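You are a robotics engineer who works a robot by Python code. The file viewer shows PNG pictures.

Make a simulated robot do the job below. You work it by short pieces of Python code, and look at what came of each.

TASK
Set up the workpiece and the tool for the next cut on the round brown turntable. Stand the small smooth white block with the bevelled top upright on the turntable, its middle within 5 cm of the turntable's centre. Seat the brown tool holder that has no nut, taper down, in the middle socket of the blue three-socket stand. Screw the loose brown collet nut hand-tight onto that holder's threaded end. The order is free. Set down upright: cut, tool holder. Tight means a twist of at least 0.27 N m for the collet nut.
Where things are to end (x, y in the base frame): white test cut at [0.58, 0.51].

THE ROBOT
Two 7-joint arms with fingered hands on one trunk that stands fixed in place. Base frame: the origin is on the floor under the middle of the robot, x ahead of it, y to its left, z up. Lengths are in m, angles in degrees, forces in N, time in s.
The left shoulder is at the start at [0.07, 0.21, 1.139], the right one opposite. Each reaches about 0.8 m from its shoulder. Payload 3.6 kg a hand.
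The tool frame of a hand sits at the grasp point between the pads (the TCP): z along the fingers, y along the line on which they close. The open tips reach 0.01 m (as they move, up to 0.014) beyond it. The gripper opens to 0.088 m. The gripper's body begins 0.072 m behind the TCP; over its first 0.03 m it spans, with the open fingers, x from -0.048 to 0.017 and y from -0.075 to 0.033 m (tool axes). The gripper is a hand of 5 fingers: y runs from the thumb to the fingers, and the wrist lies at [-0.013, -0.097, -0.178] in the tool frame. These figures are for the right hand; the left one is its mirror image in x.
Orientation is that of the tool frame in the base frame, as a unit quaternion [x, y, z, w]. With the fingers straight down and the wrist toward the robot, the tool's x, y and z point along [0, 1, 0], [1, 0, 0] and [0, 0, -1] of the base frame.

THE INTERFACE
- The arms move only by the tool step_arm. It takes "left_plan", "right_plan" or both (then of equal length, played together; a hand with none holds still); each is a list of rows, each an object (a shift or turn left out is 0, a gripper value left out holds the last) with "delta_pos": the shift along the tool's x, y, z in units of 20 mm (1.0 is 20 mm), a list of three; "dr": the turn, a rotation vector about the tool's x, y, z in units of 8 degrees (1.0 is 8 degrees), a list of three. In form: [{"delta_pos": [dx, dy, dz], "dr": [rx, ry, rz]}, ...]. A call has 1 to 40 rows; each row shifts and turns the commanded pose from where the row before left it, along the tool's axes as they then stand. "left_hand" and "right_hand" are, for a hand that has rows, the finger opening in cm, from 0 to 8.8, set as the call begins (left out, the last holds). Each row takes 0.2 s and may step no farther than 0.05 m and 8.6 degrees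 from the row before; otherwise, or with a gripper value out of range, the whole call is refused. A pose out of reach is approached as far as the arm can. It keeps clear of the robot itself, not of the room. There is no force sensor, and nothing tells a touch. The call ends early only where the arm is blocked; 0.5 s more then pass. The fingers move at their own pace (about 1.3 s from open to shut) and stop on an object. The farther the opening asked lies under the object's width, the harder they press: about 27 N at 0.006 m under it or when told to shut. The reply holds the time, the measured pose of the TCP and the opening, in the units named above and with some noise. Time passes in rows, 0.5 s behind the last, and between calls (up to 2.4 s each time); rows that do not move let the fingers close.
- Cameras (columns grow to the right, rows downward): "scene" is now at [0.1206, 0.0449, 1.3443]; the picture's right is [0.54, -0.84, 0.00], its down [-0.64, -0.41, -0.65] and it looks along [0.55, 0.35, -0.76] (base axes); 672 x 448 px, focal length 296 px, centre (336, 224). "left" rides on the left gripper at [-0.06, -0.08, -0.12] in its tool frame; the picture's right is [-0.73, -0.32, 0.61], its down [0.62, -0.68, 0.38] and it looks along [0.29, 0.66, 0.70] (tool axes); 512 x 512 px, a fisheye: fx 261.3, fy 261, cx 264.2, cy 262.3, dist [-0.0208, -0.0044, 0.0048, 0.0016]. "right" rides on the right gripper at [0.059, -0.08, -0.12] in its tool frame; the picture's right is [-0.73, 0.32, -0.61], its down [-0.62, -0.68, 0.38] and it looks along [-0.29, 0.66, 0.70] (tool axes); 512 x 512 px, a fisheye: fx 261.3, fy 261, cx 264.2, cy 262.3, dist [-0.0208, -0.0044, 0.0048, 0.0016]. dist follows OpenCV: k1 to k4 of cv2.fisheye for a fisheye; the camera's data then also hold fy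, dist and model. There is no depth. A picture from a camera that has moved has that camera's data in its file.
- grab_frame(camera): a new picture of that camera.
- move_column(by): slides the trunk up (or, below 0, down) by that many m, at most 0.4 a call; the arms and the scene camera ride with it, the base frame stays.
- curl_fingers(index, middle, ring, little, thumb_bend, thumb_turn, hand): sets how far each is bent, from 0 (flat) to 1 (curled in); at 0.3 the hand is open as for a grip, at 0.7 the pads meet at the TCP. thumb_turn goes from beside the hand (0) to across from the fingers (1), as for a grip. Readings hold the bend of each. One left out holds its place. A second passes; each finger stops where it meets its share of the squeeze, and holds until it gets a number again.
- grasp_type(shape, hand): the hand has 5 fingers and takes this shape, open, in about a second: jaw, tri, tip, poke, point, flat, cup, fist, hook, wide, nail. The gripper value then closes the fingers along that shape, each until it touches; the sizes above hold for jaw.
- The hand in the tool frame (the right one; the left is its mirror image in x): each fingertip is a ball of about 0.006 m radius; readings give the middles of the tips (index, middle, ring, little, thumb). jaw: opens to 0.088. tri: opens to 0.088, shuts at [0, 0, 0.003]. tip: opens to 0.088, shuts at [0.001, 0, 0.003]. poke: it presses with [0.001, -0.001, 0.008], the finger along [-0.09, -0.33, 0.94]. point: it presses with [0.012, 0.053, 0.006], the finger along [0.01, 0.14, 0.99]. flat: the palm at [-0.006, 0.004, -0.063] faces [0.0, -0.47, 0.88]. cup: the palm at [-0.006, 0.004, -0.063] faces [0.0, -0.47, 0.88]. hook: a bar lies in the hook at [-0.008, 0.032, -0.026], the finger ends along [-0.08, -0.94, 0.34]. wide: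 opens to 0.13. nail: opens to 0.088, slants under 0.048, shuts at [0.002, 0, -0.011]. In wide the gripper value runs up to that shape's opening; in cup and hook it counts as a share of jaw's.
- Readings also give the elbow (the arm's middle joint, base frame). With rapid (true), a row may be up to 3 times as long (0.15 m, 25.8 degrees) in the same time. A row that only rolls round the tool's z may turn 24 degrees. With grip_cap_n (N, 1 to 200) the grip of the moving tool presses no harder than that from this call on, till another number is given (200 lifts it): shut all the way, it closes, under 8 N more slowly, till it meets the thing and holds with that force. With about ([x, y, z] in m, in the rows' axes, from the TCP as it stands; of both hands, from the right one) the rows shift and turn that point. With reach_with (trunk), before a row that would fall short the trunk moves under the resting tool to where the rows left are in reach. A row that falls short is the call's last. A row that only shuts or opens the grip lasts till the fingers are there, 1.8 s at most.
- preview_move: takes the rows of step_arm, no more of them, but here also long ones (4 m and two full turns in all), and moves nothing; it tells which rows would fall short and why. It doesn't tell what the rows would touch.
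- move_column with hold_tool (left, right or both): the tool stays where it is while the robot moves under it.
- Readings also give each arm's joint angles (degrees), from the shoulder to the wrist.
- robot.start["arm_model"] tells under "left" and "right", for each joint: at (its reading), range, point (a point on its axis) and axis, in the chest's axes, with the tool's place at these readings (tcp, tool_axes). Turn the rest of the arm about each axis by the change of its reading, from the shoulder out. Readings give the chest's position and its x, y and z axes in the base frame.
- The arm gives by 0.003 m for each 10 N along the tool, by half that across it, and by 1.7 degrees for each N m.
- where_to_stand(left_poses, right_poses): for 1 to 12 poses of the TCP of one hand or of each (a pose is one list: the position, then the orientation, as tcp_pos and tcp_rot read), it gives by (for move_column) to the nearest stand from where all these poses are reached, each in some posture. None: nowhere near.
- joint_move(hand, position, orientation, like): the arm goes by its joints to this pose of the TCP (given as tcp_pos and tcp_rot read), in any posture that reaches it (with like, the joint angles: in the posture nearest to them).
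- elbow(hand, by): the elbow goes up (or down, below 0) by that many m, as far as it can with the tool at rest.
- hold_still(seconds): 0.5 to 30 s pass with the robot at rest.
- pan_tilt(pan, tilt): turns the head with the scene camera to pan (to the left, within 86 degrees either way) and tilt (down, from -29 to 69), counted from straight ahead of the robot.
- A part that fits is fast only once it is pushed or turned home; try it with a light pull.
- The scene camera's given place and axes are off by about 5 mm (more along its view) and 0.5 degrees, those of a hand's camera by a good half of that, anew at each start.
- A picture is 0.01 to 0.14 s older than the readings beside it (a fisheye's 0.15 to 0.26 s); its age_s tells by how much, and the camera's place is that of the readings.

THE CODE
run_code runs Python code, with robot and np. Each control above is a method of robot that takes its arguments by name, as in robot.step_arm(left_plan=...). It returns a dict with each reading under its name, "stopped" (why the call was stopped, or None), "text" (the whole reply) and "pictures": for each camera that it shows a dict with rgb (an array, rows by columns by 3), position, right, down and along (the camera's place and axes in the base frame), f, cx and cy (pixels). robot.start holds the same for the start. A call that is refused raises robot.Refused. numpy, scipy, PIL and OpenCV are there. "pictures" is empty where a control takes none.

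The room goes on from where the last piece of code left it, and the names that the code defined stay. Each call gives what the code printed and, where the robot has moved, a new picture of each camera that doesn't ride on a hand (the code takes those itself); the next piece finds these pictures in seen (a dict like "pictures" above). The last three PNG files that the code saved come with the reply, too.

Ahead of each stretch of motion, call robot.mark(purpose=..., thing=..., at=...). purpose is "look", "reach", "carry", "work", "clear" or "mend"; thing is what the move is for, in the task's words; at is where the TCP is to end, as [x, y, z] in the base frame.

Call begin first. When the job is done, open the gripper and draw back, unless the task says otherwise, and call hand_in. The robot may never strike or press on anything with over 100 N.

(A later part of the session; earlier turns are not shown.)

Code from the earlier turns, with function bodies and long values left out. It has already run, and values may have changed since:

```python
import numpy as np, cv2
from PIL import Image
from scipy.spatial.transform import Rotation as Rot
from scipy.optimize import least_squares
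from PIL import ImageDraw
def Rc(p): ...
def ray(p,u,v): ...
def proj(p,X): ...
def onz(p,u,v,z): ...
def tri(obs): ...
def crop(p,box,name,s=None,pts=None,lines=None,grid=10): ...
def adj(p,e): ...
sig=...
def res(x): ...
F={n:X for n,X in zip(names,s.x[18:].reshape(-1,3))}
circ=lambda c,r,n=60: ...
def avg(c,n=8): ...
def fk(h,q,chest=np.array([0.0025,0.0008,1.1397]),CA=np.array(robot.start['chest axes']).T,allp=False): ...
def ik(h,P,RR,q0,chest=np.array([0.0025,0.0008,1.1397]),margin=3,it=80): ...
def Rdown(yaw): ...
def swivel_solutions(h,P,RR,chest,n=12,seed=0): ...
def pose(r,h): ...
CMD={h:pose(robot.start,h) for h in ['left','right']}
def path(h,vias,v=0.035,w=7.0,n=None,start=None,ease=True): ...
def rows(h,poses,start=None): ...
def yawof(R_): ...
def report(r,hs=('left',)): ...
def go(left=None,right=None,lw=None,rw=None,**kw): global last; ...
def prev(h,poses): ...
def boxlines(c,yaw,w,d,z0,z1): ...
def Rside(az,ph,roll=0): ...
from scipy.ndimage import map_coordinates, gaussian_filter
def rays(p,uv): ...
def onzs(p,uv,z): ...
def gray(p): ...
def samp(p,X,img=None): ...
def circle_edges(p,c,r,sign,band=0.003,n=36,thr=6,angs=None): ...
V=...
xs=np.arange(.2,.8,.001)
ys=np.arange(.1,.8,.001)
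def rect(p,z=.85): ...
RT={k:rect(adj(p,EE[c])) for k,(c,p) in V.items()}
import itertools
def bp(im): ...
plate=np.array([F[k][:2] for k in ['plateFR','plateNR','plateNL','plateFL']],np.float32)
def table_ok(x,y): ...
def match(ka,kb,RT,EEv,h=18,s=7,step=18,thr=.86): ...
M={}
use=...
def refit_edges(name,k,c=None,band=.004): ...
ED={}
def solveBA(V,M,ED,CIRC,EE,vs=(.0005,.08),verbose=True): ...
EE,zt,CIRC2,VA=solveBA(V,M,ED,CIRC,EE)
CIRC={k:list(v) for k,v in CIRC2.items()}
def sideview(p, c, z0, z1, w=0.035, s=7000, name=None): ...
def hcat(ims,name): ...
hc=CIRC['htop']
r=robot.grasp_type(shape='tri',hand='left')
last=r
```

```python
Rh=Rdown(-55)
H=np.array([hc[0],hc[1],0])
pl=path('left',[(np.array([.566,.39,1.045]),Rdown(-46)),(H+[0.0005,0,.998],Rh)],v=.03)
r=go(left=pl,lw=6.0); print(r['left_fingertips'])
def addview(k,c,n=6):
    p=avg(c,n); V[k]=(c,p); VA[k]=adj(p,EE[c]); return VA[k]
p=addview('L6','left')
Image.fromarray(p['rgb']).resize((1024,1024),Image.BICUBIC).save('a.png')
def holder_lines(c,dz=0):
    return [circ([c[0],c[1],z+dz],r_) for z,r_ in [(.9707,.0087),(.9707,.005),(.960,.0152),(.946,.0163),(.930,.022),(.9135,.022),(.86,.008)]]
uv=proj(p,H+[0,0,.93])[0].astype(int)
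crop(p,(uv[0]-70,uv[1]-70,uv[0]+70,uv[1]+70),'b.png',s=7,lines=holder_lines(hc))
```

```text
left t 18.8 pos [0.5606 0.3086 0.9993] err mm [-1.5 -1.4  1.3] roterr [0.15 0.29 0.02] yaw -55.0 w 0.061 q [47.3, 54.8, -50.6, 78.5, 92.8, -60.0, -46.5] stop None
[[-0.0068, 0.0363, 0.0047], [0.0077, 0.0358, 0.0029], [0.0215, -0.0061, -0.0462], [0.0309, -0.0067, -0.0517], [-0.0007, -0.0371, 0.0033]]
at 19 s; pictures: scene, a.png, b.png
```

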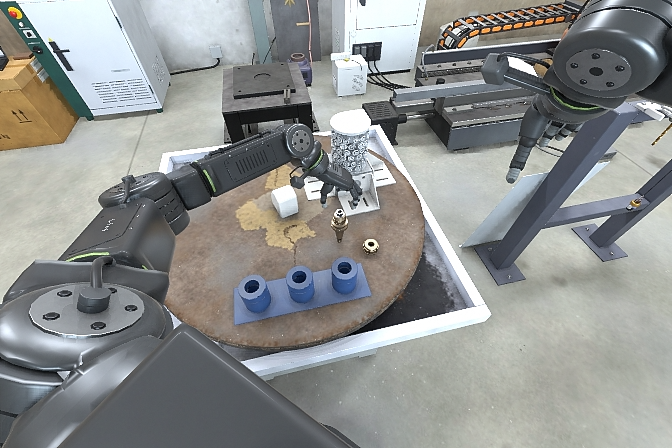

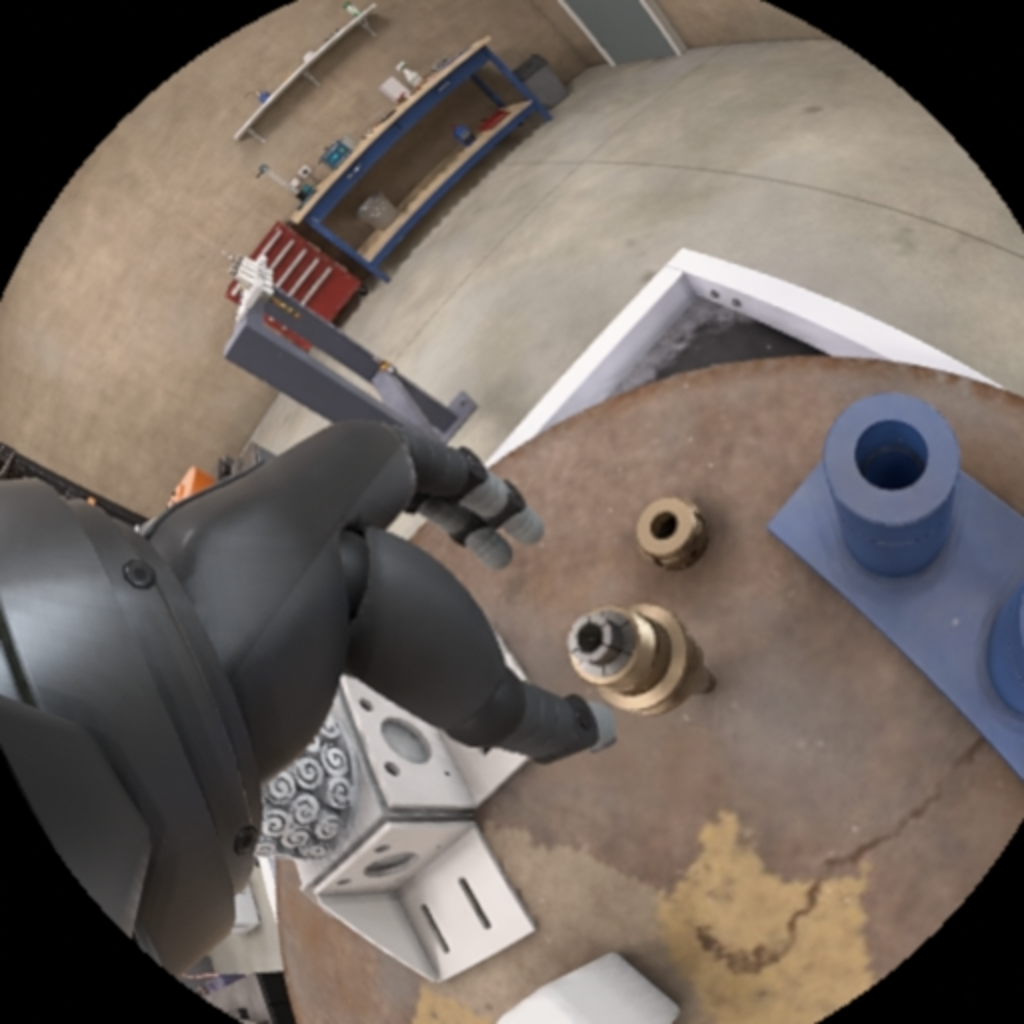

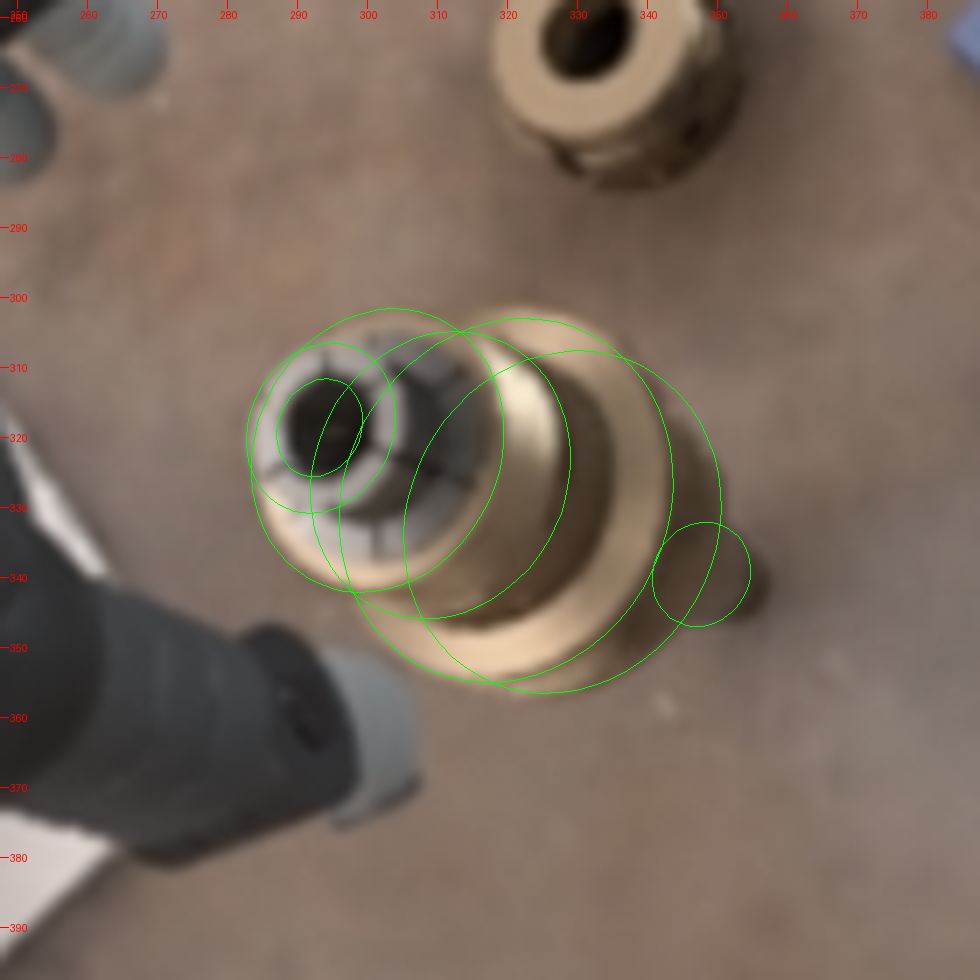

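```python
def add_to_ba(k,circs,refs=('S0','L0','L1','L3','L5')):
    RT[k]=rect(VA[k],zt)
    for ka in refs:
        RT[ka]=rect(VA[ka],zt)
        m=match_z(ka,k)
        if len(m)>=3: M[ka,k]=m
    print({a:len(v) for a,v in M.items() if a[1]==k})
    for n in circs:
        e=refit_edges(n,k,band=.003)
        if e is not None: ED[n,k]=e
def match_z(ka,kb):
    m=match(ka,kb,RT,VA)
    if len(m)==0: return m
    Xa=onzs(VA[ka],m[:,:2],.85); Xb=onzs(VA[kb],m[:,2:],.85); Xa[:,2]=zt; Xb[:,2]=zt
    return np.hstack([proj(VA[ka],Xa),proj(VA[kb],Xb)])
add_to_ba('L6',['htop','nut','sockR'])
EE,zt,C2,VA=solveBA(V,M,ED,CIRC,EE); CIRC={k:list(v) for k,v in C2.items()}
def ball(p,c,r_=.006):
    d=c-p['position']; d/=np.linalg.norm(d); u=np.cross(d,[0,0,1]); u/=np.linalg.norm(u); v=np.cross(d,u)
    return [c+r_*(u*np.cos(a)+v*np.sin(a)) for a in np.linspace(0,2*np.pi,30)]
def tips(r,h):
    P,R_=pose(r,h); return P+np.array(r[h+'_fingertips'])@R_.T
crop(VA['L6'],(220,230,330,390),'a.png',s=7,lines=[ball(VA['L6'],t) for t in tips(last,'left')[[0,1,4]]])
```

```text
{('S0', 'L6'): 79, ('L0', 'L6'): 105, ('L1', 'L6'): 80, ('L3', 'L6'): 70, ('L5', 'L6'): 100}
htop L6 [0.5606 0.3099 0.9707 0.0054] 36 0.22
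nut L6 [0.5856 0.2208 0.8651 0.0087] 36 0.09
sockR L6 [0.4513 0.2285 0.9193 0.0167] 36 0.09
cost 152.69704475030125 4724 zt 0.8423853627401211
scene [ 0.4 -0.4 -8.5] [-0.59  0.19  0.32]
left [ 0.3  1.4 -4.7] [-0.14  0.    0.2 ]
right [-1.3 -2.3  5.2] [-0.4  -0.19  0.13]
S0 [ 0.1 -0.  -0.3] [ 0.    0.02 -0.02]
L0 [-0.4  0.   0.6] [0.01 0.05 0.02]
R0 [-0.1  0.4  1.2] [ 0.1  -0.06 -0.01]
L1 [-0.1 -0.   0.9] [ 0.12 -0.   -0.01]
L2 [ 0.5 -0.6 -0.7] [-0.02 -0.02 -0.11]
L3 [-0.1  0.4 -0.5] [0.02 0.03 0.  ]
L4 [-0.4 -0.7 -0.1] [-0.05  0.05 -0.02]
S5 [-0.2  0.   0.3] [-0.01  0.    0.  ]
L5 [ 0.5  0.7 -1.4] [-0.05 -0.08  0.07]
R5 [ 0.3 -0.3 -1.3] [-0.09  0.09 -0.01]
L6 [-0.1  0.2  1.2] [-0.04 -0.    0.05]
sockR [0.4506 0.2276 0.9194 0.0168]
sockM [0.3726 0.3055 0.9193 0.0168]
sockL [0.2945 0.3837 0.9193 0.0168]
nut [0.5858 0.2203 0.8652 0.0085]
htop [0.5612 0.3098 0.9707 0.0051]
at 19 s; pictures: a.png
```

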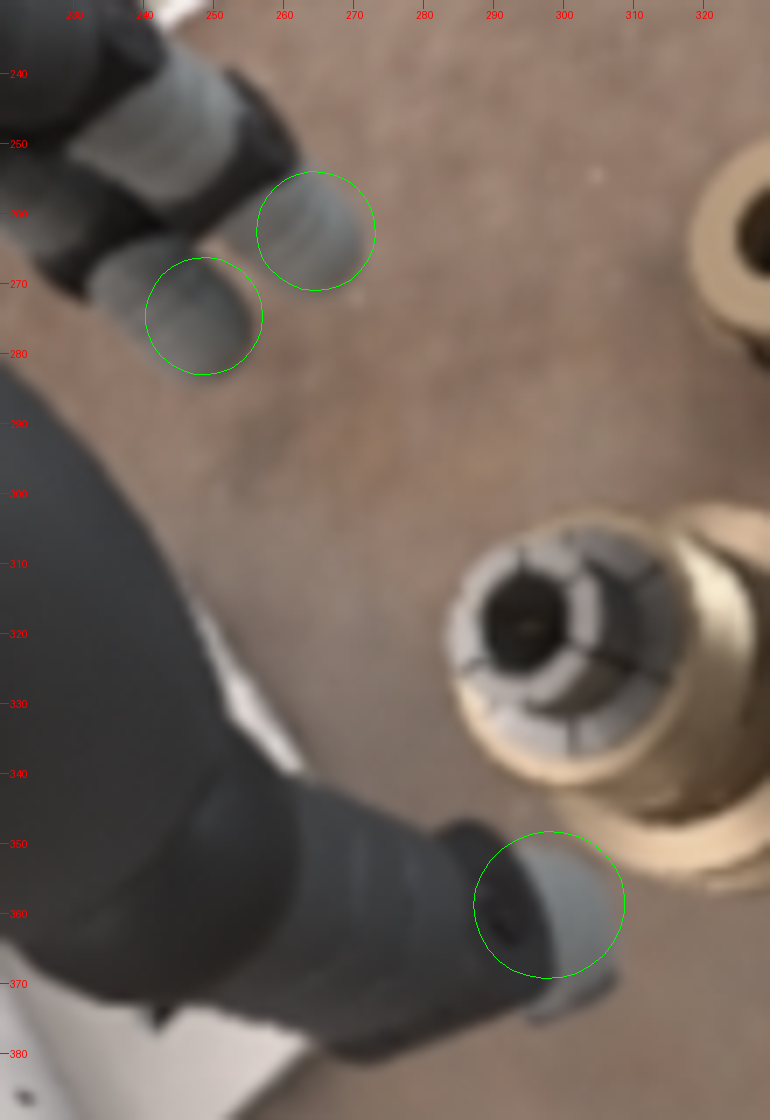

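```python
hc=CIRC['htop']; H=np.array([hc[0],hc[1],0])
want=H+[0,0,.951]-0.0005*Rh[:,1]
g=want+[.001,.001,-.0013]
r=go(left=path('left',[(g+[0,0,.025],Rh),(g,Rh)],v=.012),lw=4.8)
P,R_=pose(r,'left'); print('holder in tool',R_.T@(H+[0,0,.95]-P)); print(r['left_fingertips'])
p=addview('L7','left',3)
crop(p,(200,220,370,400),'a.png',s=6,lines=holder_lines(hc)[:3]+[ball(p,t) for t in tips(last,'left')[[0,1,4]]])
```

```text
left t 20.7 pos [0.5613 0.312  0.9509] err mm [-0.6  0.8  1.2] roterr [0.15 0.29 0.02] yaw -55.0 w 0.0473 q [43.6, 51.3, -50.6, 72.3, 92.9, -56.5, -52.6] stop None
holder in tool [-0.0014  0.0018  0.0009]
[[-0.0068, 0.0302, 0.0043], [0.008, 0.0299, 0.0024], [0.0215, -0.0061, -0.0462], [0.0309, -0.0067, -0.0517], [-0.0003, -0.031, 0.0034]]
at 21 s; pictures: scene, a.png
```

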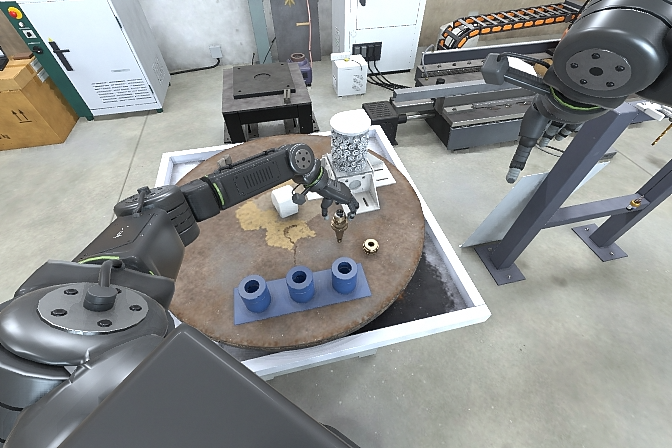

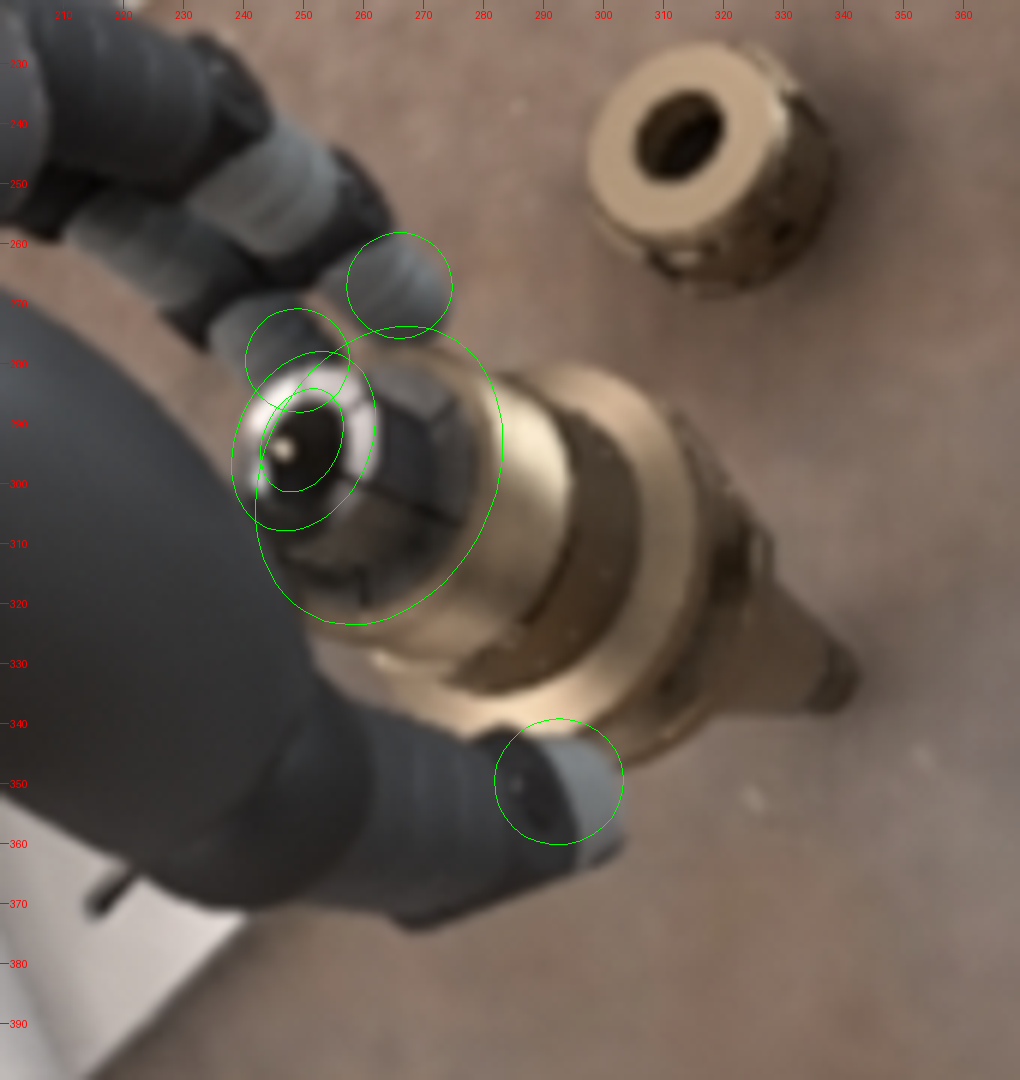

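```python
g2=g+[0,-.0008,0]
r=go(left=[(g2,Rh)]*6,lw=0,grip_cap_n=6); print(r['left_fingertips'],r['left_bend'])
r=go(left=[(g2,Rh)]*3,lw=0,grip_cap_n=25); print(r['left_fingertips'],r['left_bend'])
p=addview('L8','left',3)
crop(p,(200,220,370,400),'a.png',s=6,lines=holder_lines(hc)[:3]+[ball(p,t) for t in tips(last,'left')[[0,1,4]]])
s8=adj(avg('scene',3),EE['scene']); crop(s8,(300,170,390,260),'b.png',s=10)
```

```text
left t 23.0 pos [0.5612 0.31   0.9514] err mm [-0.7 -0.4  1.7] roterr [0.07 0.14 0.17] yaw -54.8 w 0.0211 q [43.6, 51.3, -50.6, 72.5, 92.8, -56.4, -52.4] stop None
[[-0.0069, 0.0162, 0.004], [0.0076, 0.0155, 0.0038], [0.0207, -0.0056, -0.0532], [0.0305, -0.006, -0.058], [0.0004, -0.0201, 0.0029]] [0.6, 0.61, 1.0, 1.0, 0.58, 1.0]
left t 23.8 pos [0.5612 0.3098 0.9512] err mm [-0.7 -0.6  1.5] roterr [-0.03  0.11  0.02] yaw -55.0 w 0.0174 q [43.5, 51.3, -50.6, 72.5, 92.9, -56.3, -52.4] stop None
[[-0.0069, 0.0162, 0.004], [0.0076, 0.0154, 0.0042], [0.021, -0.0038, -0.0544], [0.0313, -0.0049, -0.0586], [0.0004, -0.0177, 0.0012]] [0.6, 0.61, 1.0, 1.0, 0.6, 1.0]
at 24 s; pictures: scene, a.png, b.png
```

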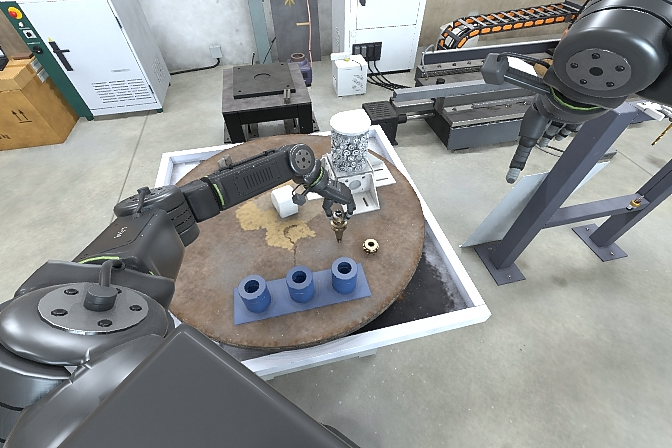

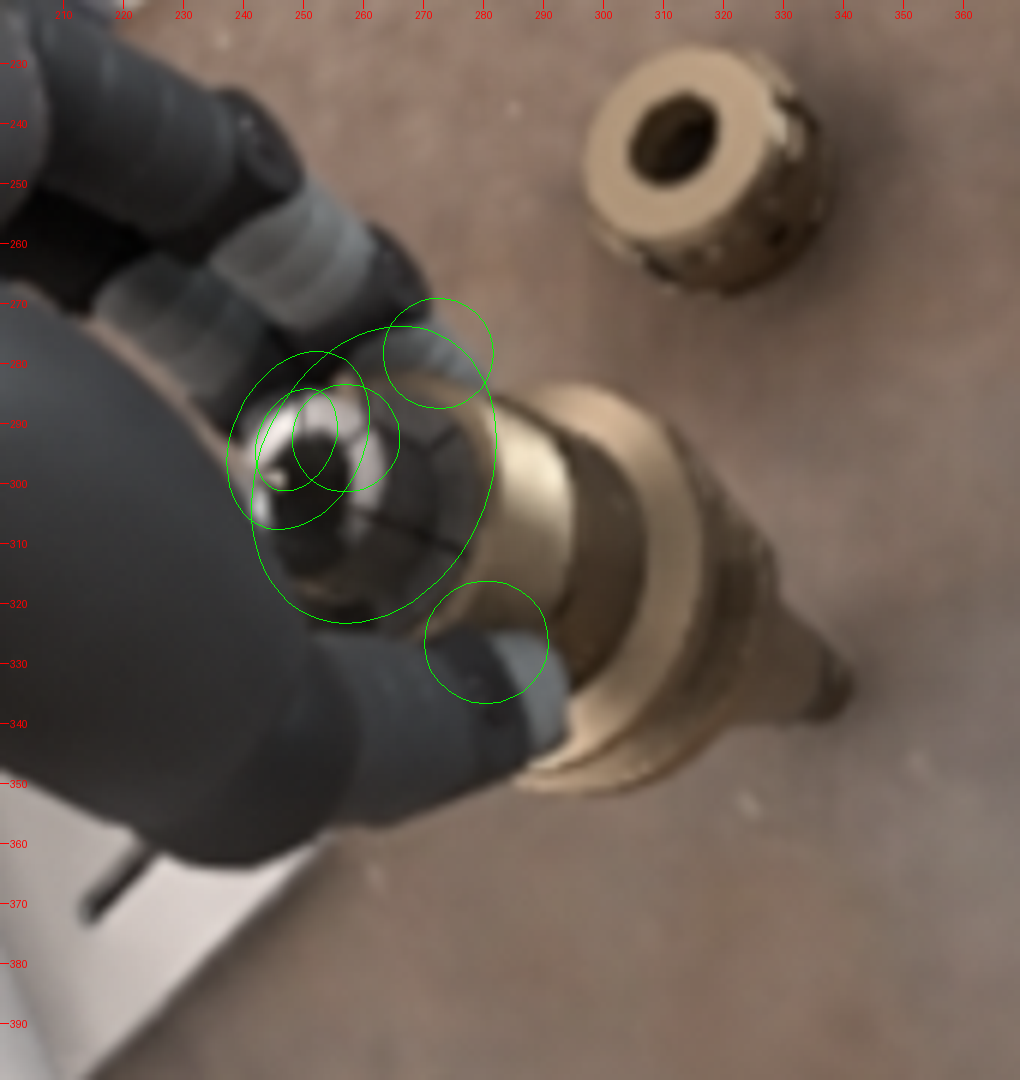

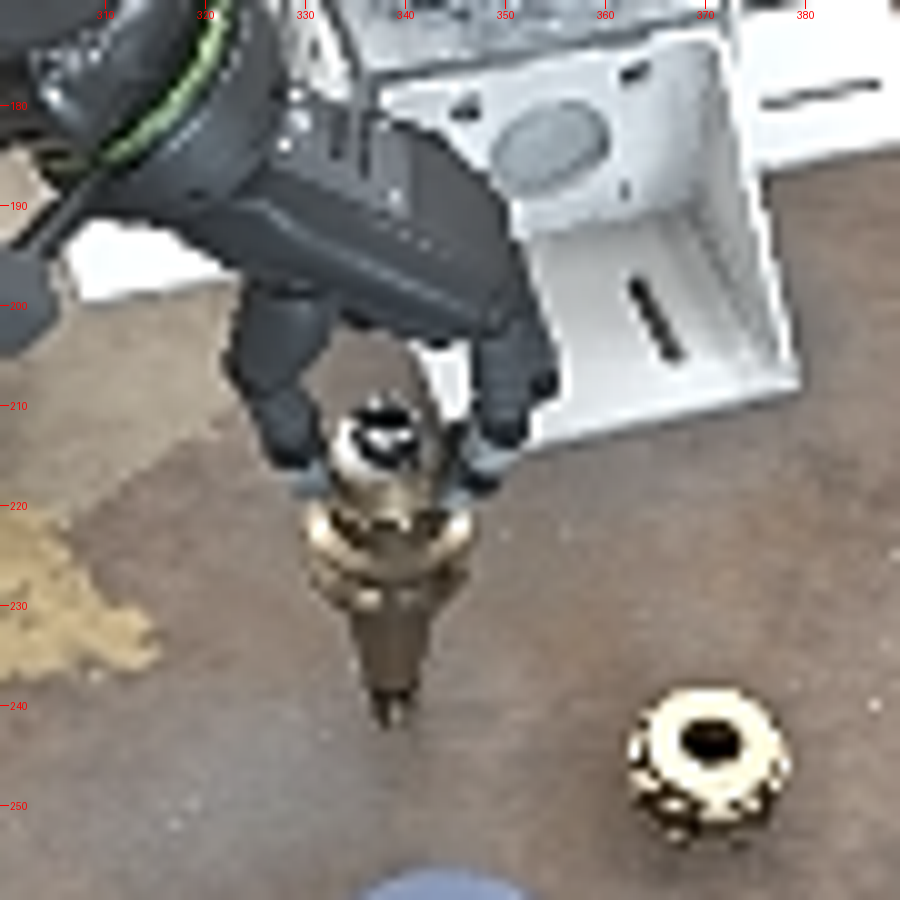

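```python
SM=np.array([*CIRC['sockM'][:2],0]); Rs=Rdown(-45)
above=SM+[0,0,1.042]
robot.mark(purpose='carry',thing='brown tool holder',at=(SM+[0,0,.958]).tolist())
pl=path('left',[(g2+[-.002,0,.035],Rh),(g2+[-.05,0,.088],Rdown(-52)),(above+[.05,0,.01],Rdown(-47)),(above,Rs)],v=.02)
r=go(left=pl); print(r['left_fingertips'],r['left_bend'])
p=addview('L9','left',5); s9=addview('S9','scene',5)
crop(p,(200,220,420,420),'a.png',s=5,lines=[circ(CIRC['sockM'][:3],.0168)])
crop(s9,(250,190,350,310),'b.png',s=9,lines=[circ(CIRC['sockM'][:3],.0168)])
```

```text
left t 27.4 pos [0.3729 0.3046 1.044 ] err mm [ 0.3 -0.9  2. ] roterr [0.   0.   0.03] yaw -45.0 w 0.016 q [30.5, 96.8, -54.7, 129.4, 88.1, -31.3, -14.5] stop None
[[-0.0091, 0.0144, 0.0036], [0.0044, 0.015, 0.004], [0.021, -0.0038, -0.0544], [0.0301, -0.0036, -0.0602], [0.0027, -0.0188, 0.0017]] [0.62, 0.61, 1.0, 1.0, 0.6, 1.0]
at 27 s; pictures: scene, a.png, b.png
```

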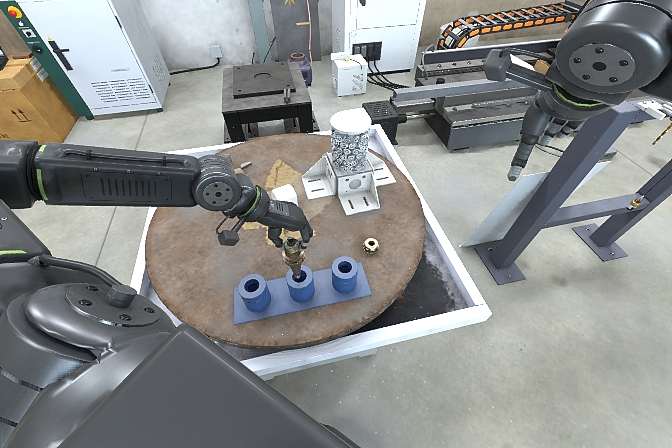

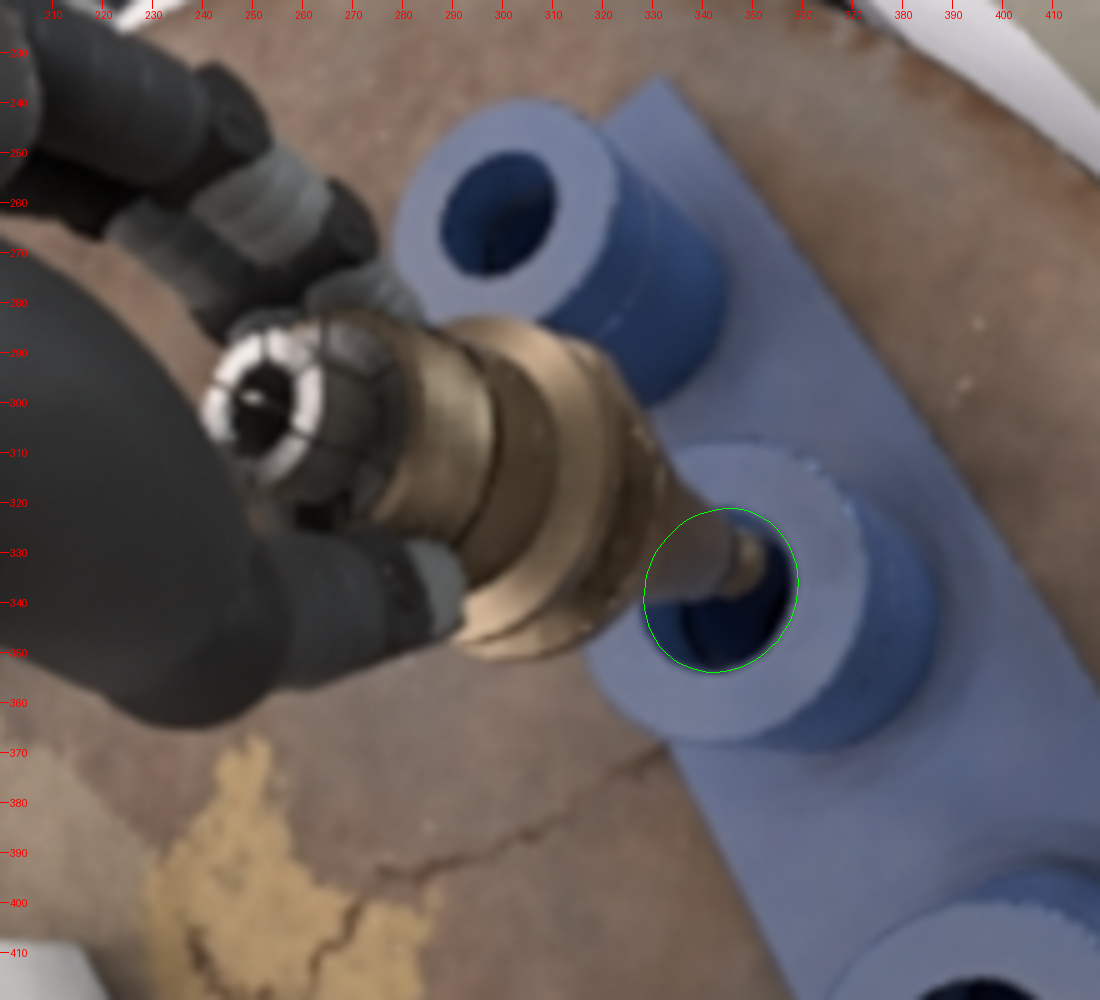

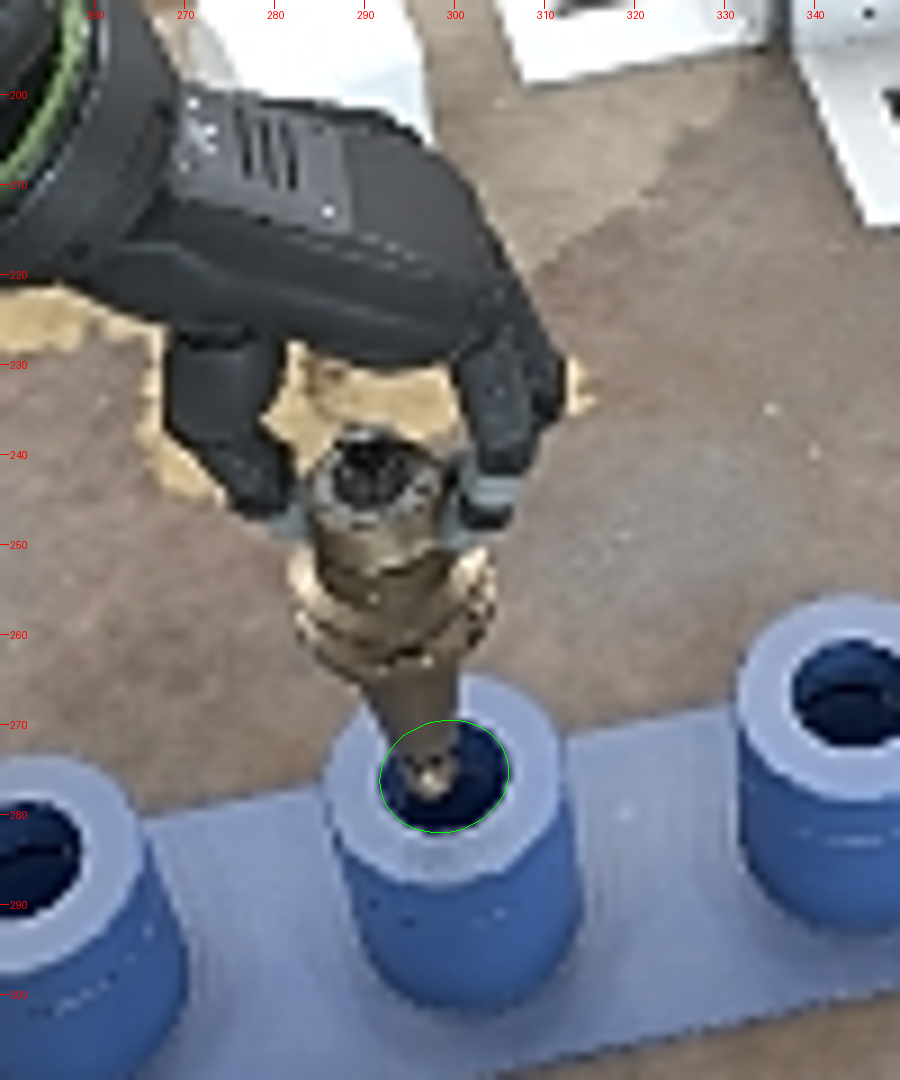

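```python
P,R_=pose(last,'left')
top=onz(p,251.3,301,P[2]+.0195); bot=onz(p,347.2,332.5,P[2]+.0195-.1245)
print('top',top,R_.T@(top-P),'bot',bot,R_.T@(bot-P))
print('scene bot',onz(s9,297,275.8,bot[2]),tri([(p,347.2,332.5),(s9,297,275.8)]), 'top in scene',proj(s9,top))
ax=(top-bot)/np.linalg.norm(top-bot); print('axis',ax,np.degrees(np.arccos(ax[2])))
def holder_lines3(top,ax):
    u=np.cross(ax,[1,0,0]);u/=np.linalg.norm(u);v=np.cross(ax,u)
    return [[top-ax*(.9707-z)+r_*(u*np.cos(a)+v*np.sin(a)) for a in np.linspace(0,2*np.pi,50)] for z,r_ in [(.9707,.0087),(.9707,.005),(.960,.0152),(.946,.0163),(.930,.022),(.9135,.022),(.86,.008),(.846,.006)]]
crop(p,(230,260,370,370),'a.png',s=8,lines=holder_lines3(top,ax))
crop(s9,(270,228,320,290),'b.png',s=16,lines=holder_lines3(top,ax))
```

```text
top [0.3697 0.3065 1.0635] [-0.0009 -0.0036 -0.0195] bot [0.3619 0.3016 0.939 ] [-0.0099 -0.0056  0.105 ]
scene bot [0.3619 0.3005 0.939 ] (array([0.3628, 0.3014, 0.9368]), [array([0., 0.]), array([ 0., -0.])]) top in scene [[290.5119 239.3002]]
axis [0.0621 0.0395 0.9973] 4.221770927753683
at 27 s; pictures: a.png, b.png
```

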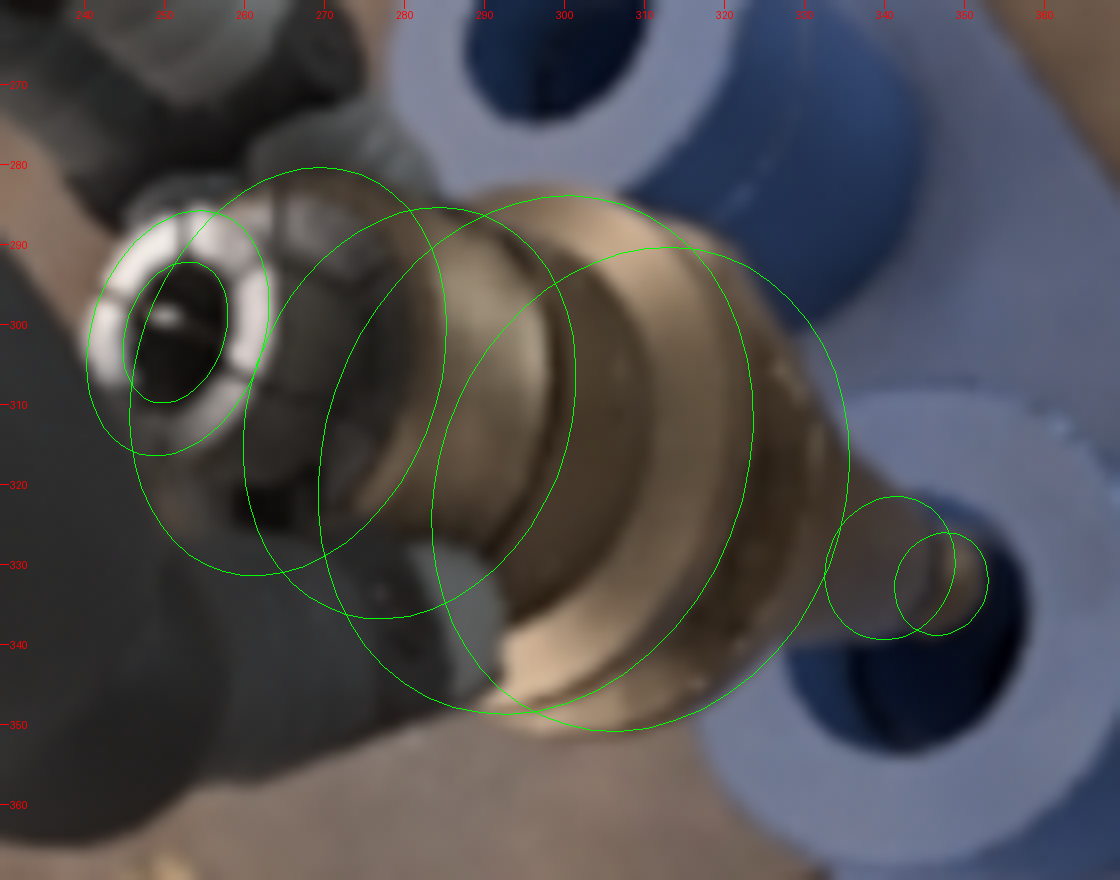

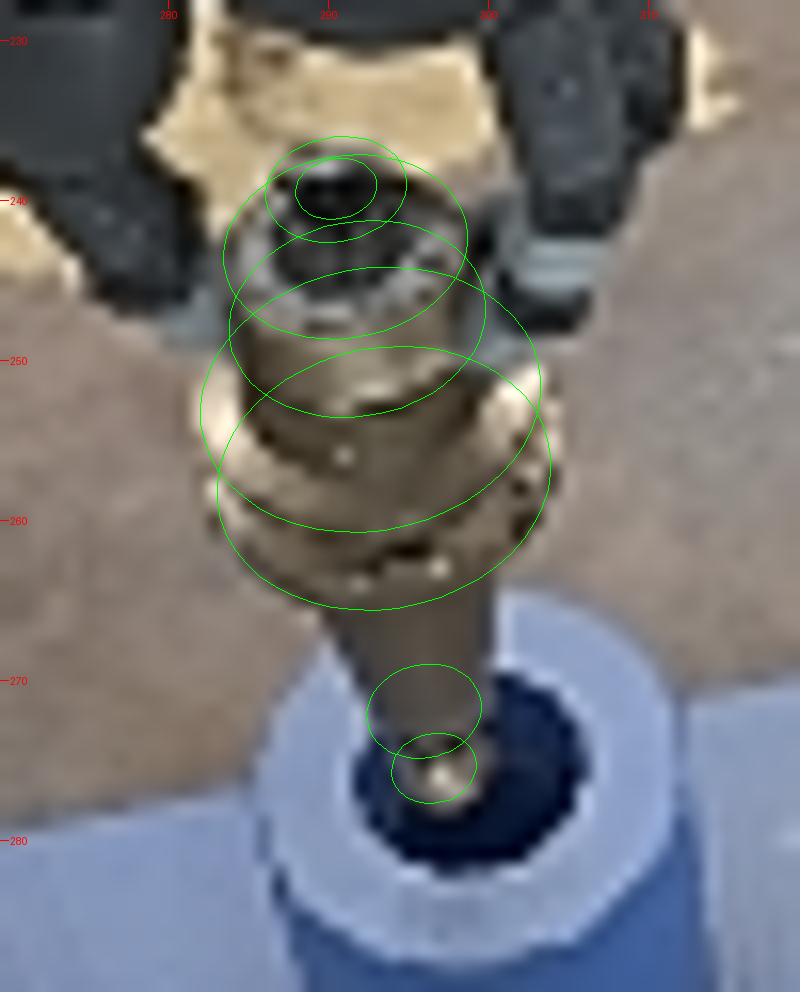

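```python
top_t=R_.T@(top-P); ax_t=R_.T@ax
Rfix=Rot.align_vectors([[0,0,1]],[ax])[0].as_matrix()@R_
def at_top(z): return SM+[0,0,z]-Rfix@top_t
off=np.array([0,.0005,-.0017])
pl=path('left',[(at_top(1.052)+off,Rfix),(at_top(1.03)+off,Rfix),(at_top(.992)+off,Rfix)],v=.011,w=1.6)
r=go(left=pl); print(r['left_fingertips'],r['left_bend'])
p=addview('L10','left',3); s10=adj(avg('scene',3),EE['scene'])
P,R_=pose(last,'left'); print('top',P+R_@top_t)
crop(p,(220,240,380,400),'a.png',s=7,lines=holder_lines3(P+R_@top_t,R_@ax_t)[:6]+[circ(CIRC['sockM'][:3],.031)])
crop(s10,(265,228,330,310),'b.png',s=12,lines=[circ(CIRC['sockM'][:3],.031)])
```

```text
left t 30.0 pos [0.3767 0.3051 0.9727] err mm [-0.3  0.2  1.7] roterr [-0.14  0.22  0.04] yaw -45.0 w 0.0152 q [24.7, 89.5, -60.2, 124.4, 66.3, -23.5, -4.8] stop None
[[-0.0054, 0.0219, 0.0036], [0.009, 0.006, -0.0007], [0.021, -0.0038, -0.0544], [0.0301, -0.0036, -0.0602], [-0.0041, -0.0132, 0.0013]] [0.55, 0.71, 1.0, 1.0, 0.61, 0.99]
top [0.3724 0.3063 0.992 ]
at 30 s; pictures: scene, a.png, b.png
```

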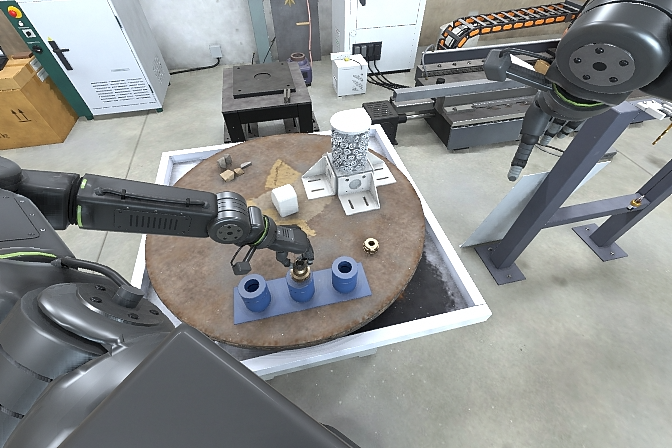

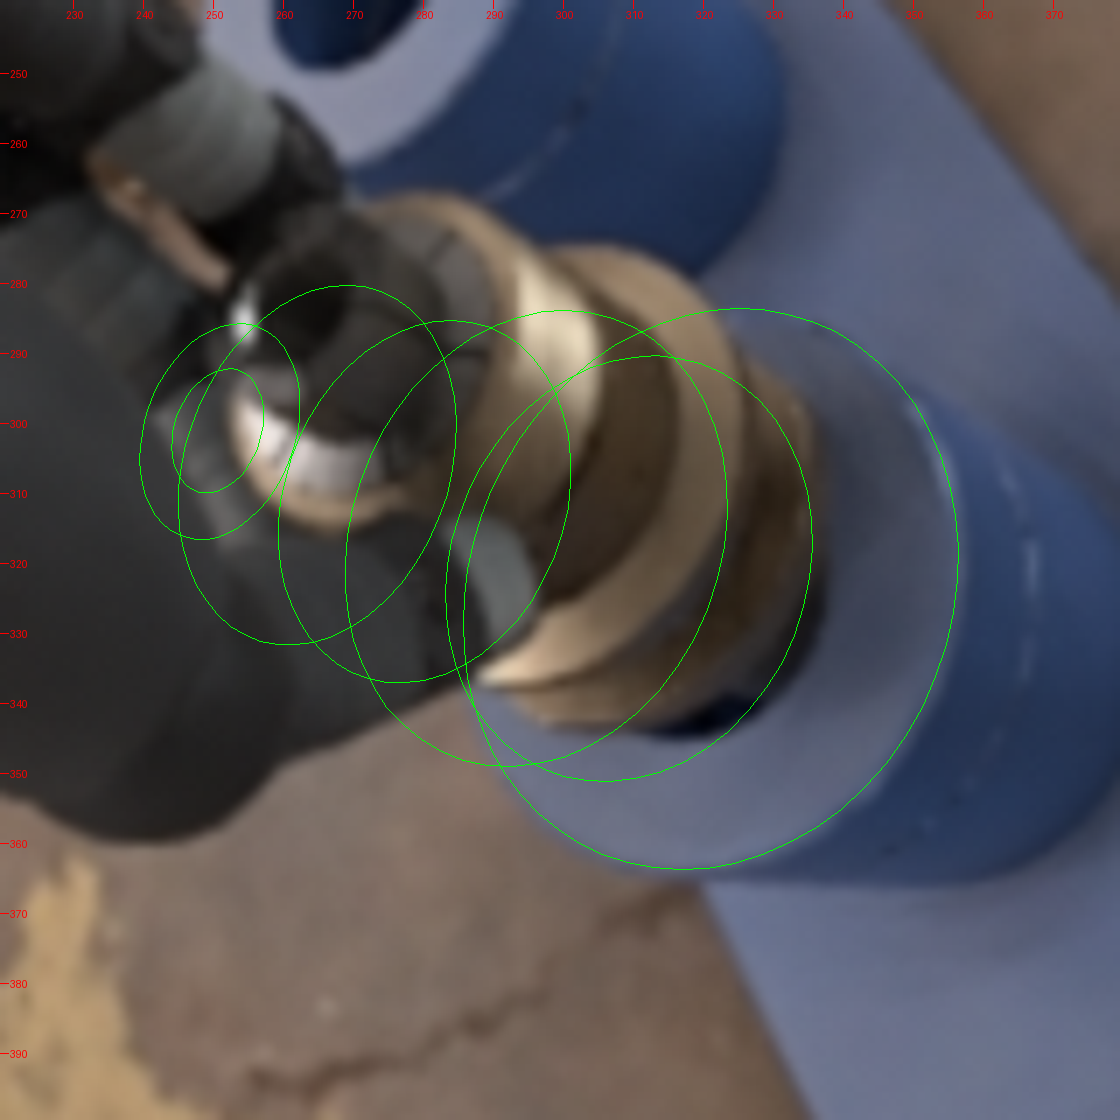

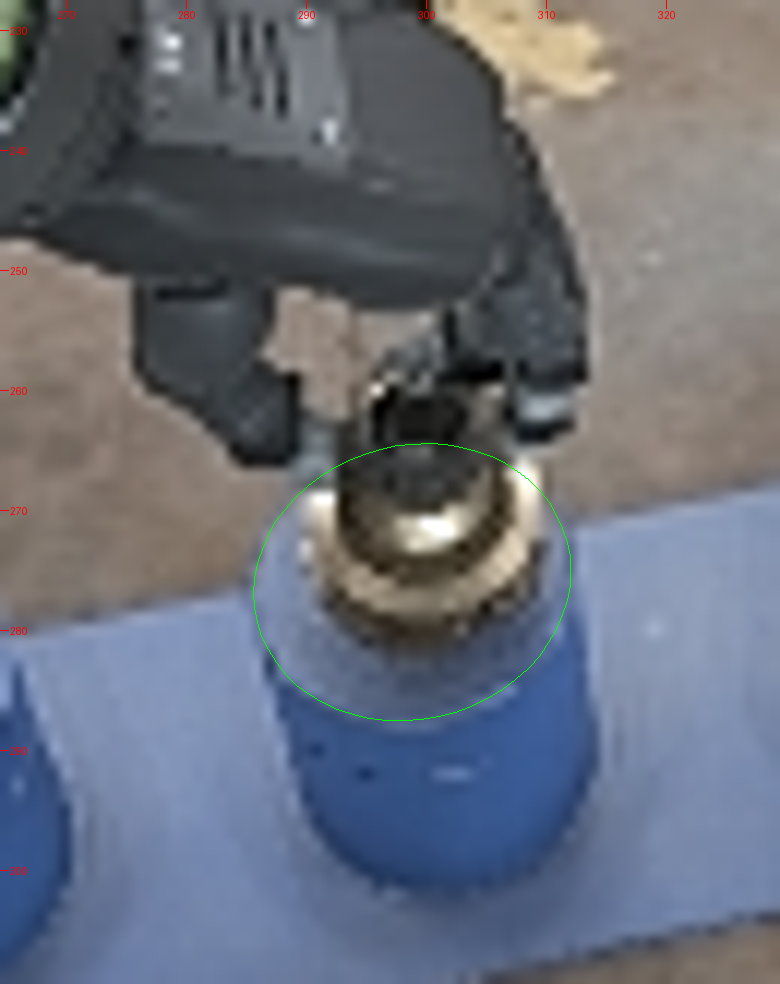

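```python
top=onz(p,263.5,282,.992); print(top,R_.T@(top-P), onz(s10,299,261.5,.992))
fl=np.array([*CIRC['sockM'][:2],.87])
ax=(top-fl)/np.linalg.norm(top-fl); print(np.degrees(np.arccos(ax[2])))
crop(p,(220,240,380,400),'a.png',s=7,lines=holder_lines3(top,ax)[:6])
crop(s10,(265,228,330,310),'b.png',s=12,lines=holder_lines3(top,ax)[:6])
r=robot.grab_frame(camera='right'); Image.fromarray(r['pictures']['right']['rgb']).save('c.png')
```

```text
[0.3665 0.295  0.992 ] [-0.013   0.0002 -0.0202] [0.3703 0.2949 0.992 ]
5.7043917648427165
at 30 s; pictures: a.png, b.png, c.png
```

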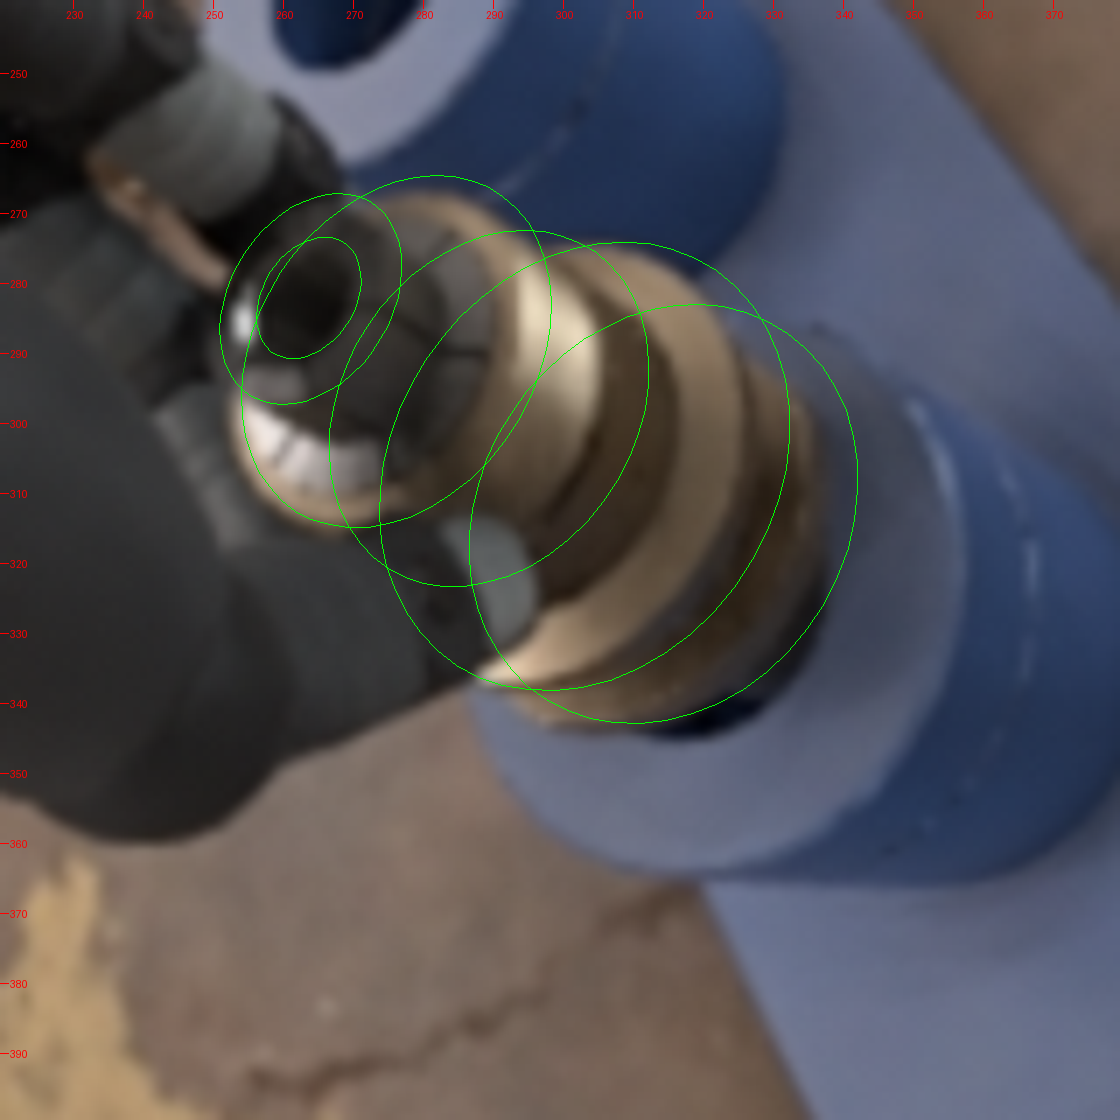

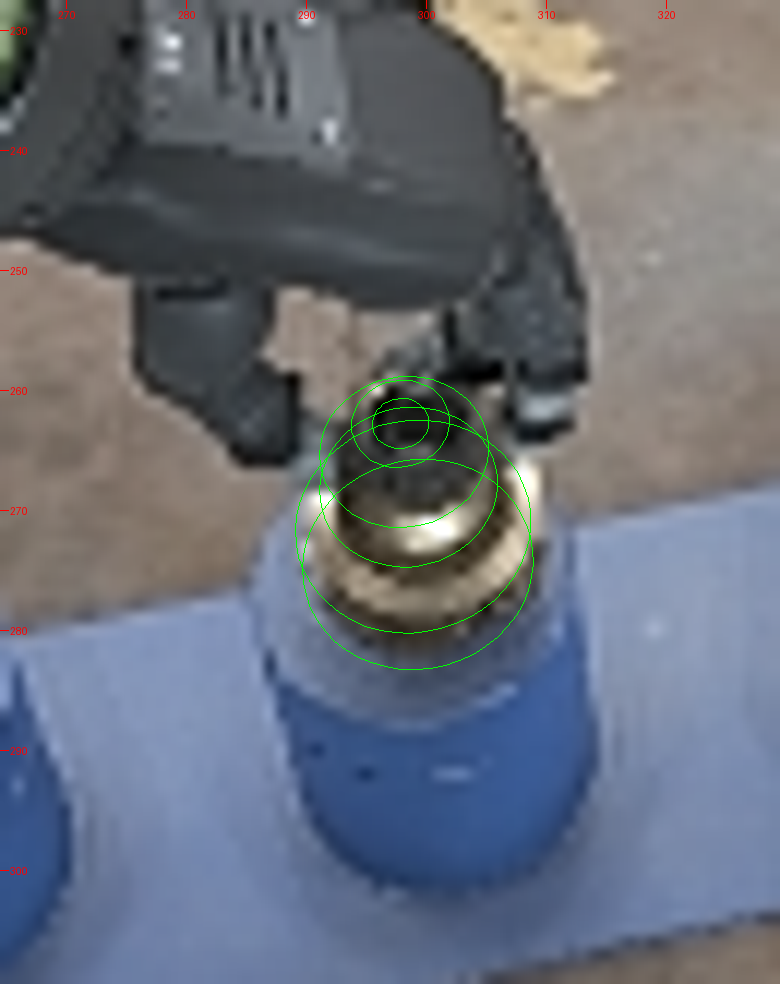

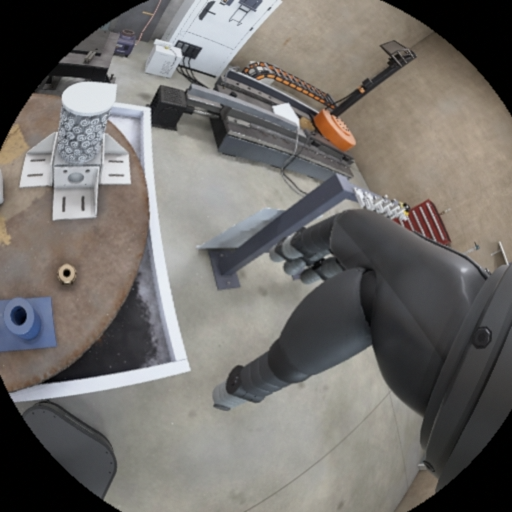

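```python
Pc,Rc_=CMD['left']
r=go(left=path('left',[(Pc+[.002,.006,-.003],Rc_),(Pc+[.003,.009,-.012],Rc_)],n=6),lw=0,grip_cap_n=12); print(r['left_fingertips'],r['left_bend'])
p=addview('L11','left',3); s11=adj(avg('scene',3),EE['scene'])
seat=SM+[0,0,.9775]; up=np.array([0,0,1.])
crop(p,(220,230,380,390),'a.png',s=7,lines=holder_lines3(seat,up)[:6]+[circ(CIRC['sockM'][:3],.031)])
crop(s11,(265,228,330,310),'b.png',s=12,lines=holder_lines3(seat,up)[:6])
```

```text
left t 31.7 pos [0.3837 0.3132 0.963 ] err mm [ 3.7 -0.7  4. ] roterr [-0.24 -0.44  0.03] yaw -45.0 w 0.0046 q [24.3, 88.5, -60.4, 121.5, 69.2, -22.0, -9.0] stop None
[[-0.0063, 0.0076, 0.003], [0.0079, 0.0058, 0.0034], [0.021, -0.0038, -0.0544], [0.0301, -0.0036, -0.0602], [0.0007, 0.0017, -0.002]] [0.69, 0.7, 1.0, 1.0, 0.74, 1.0]
at 32 s; pictures: scene, a.png, b.png
```

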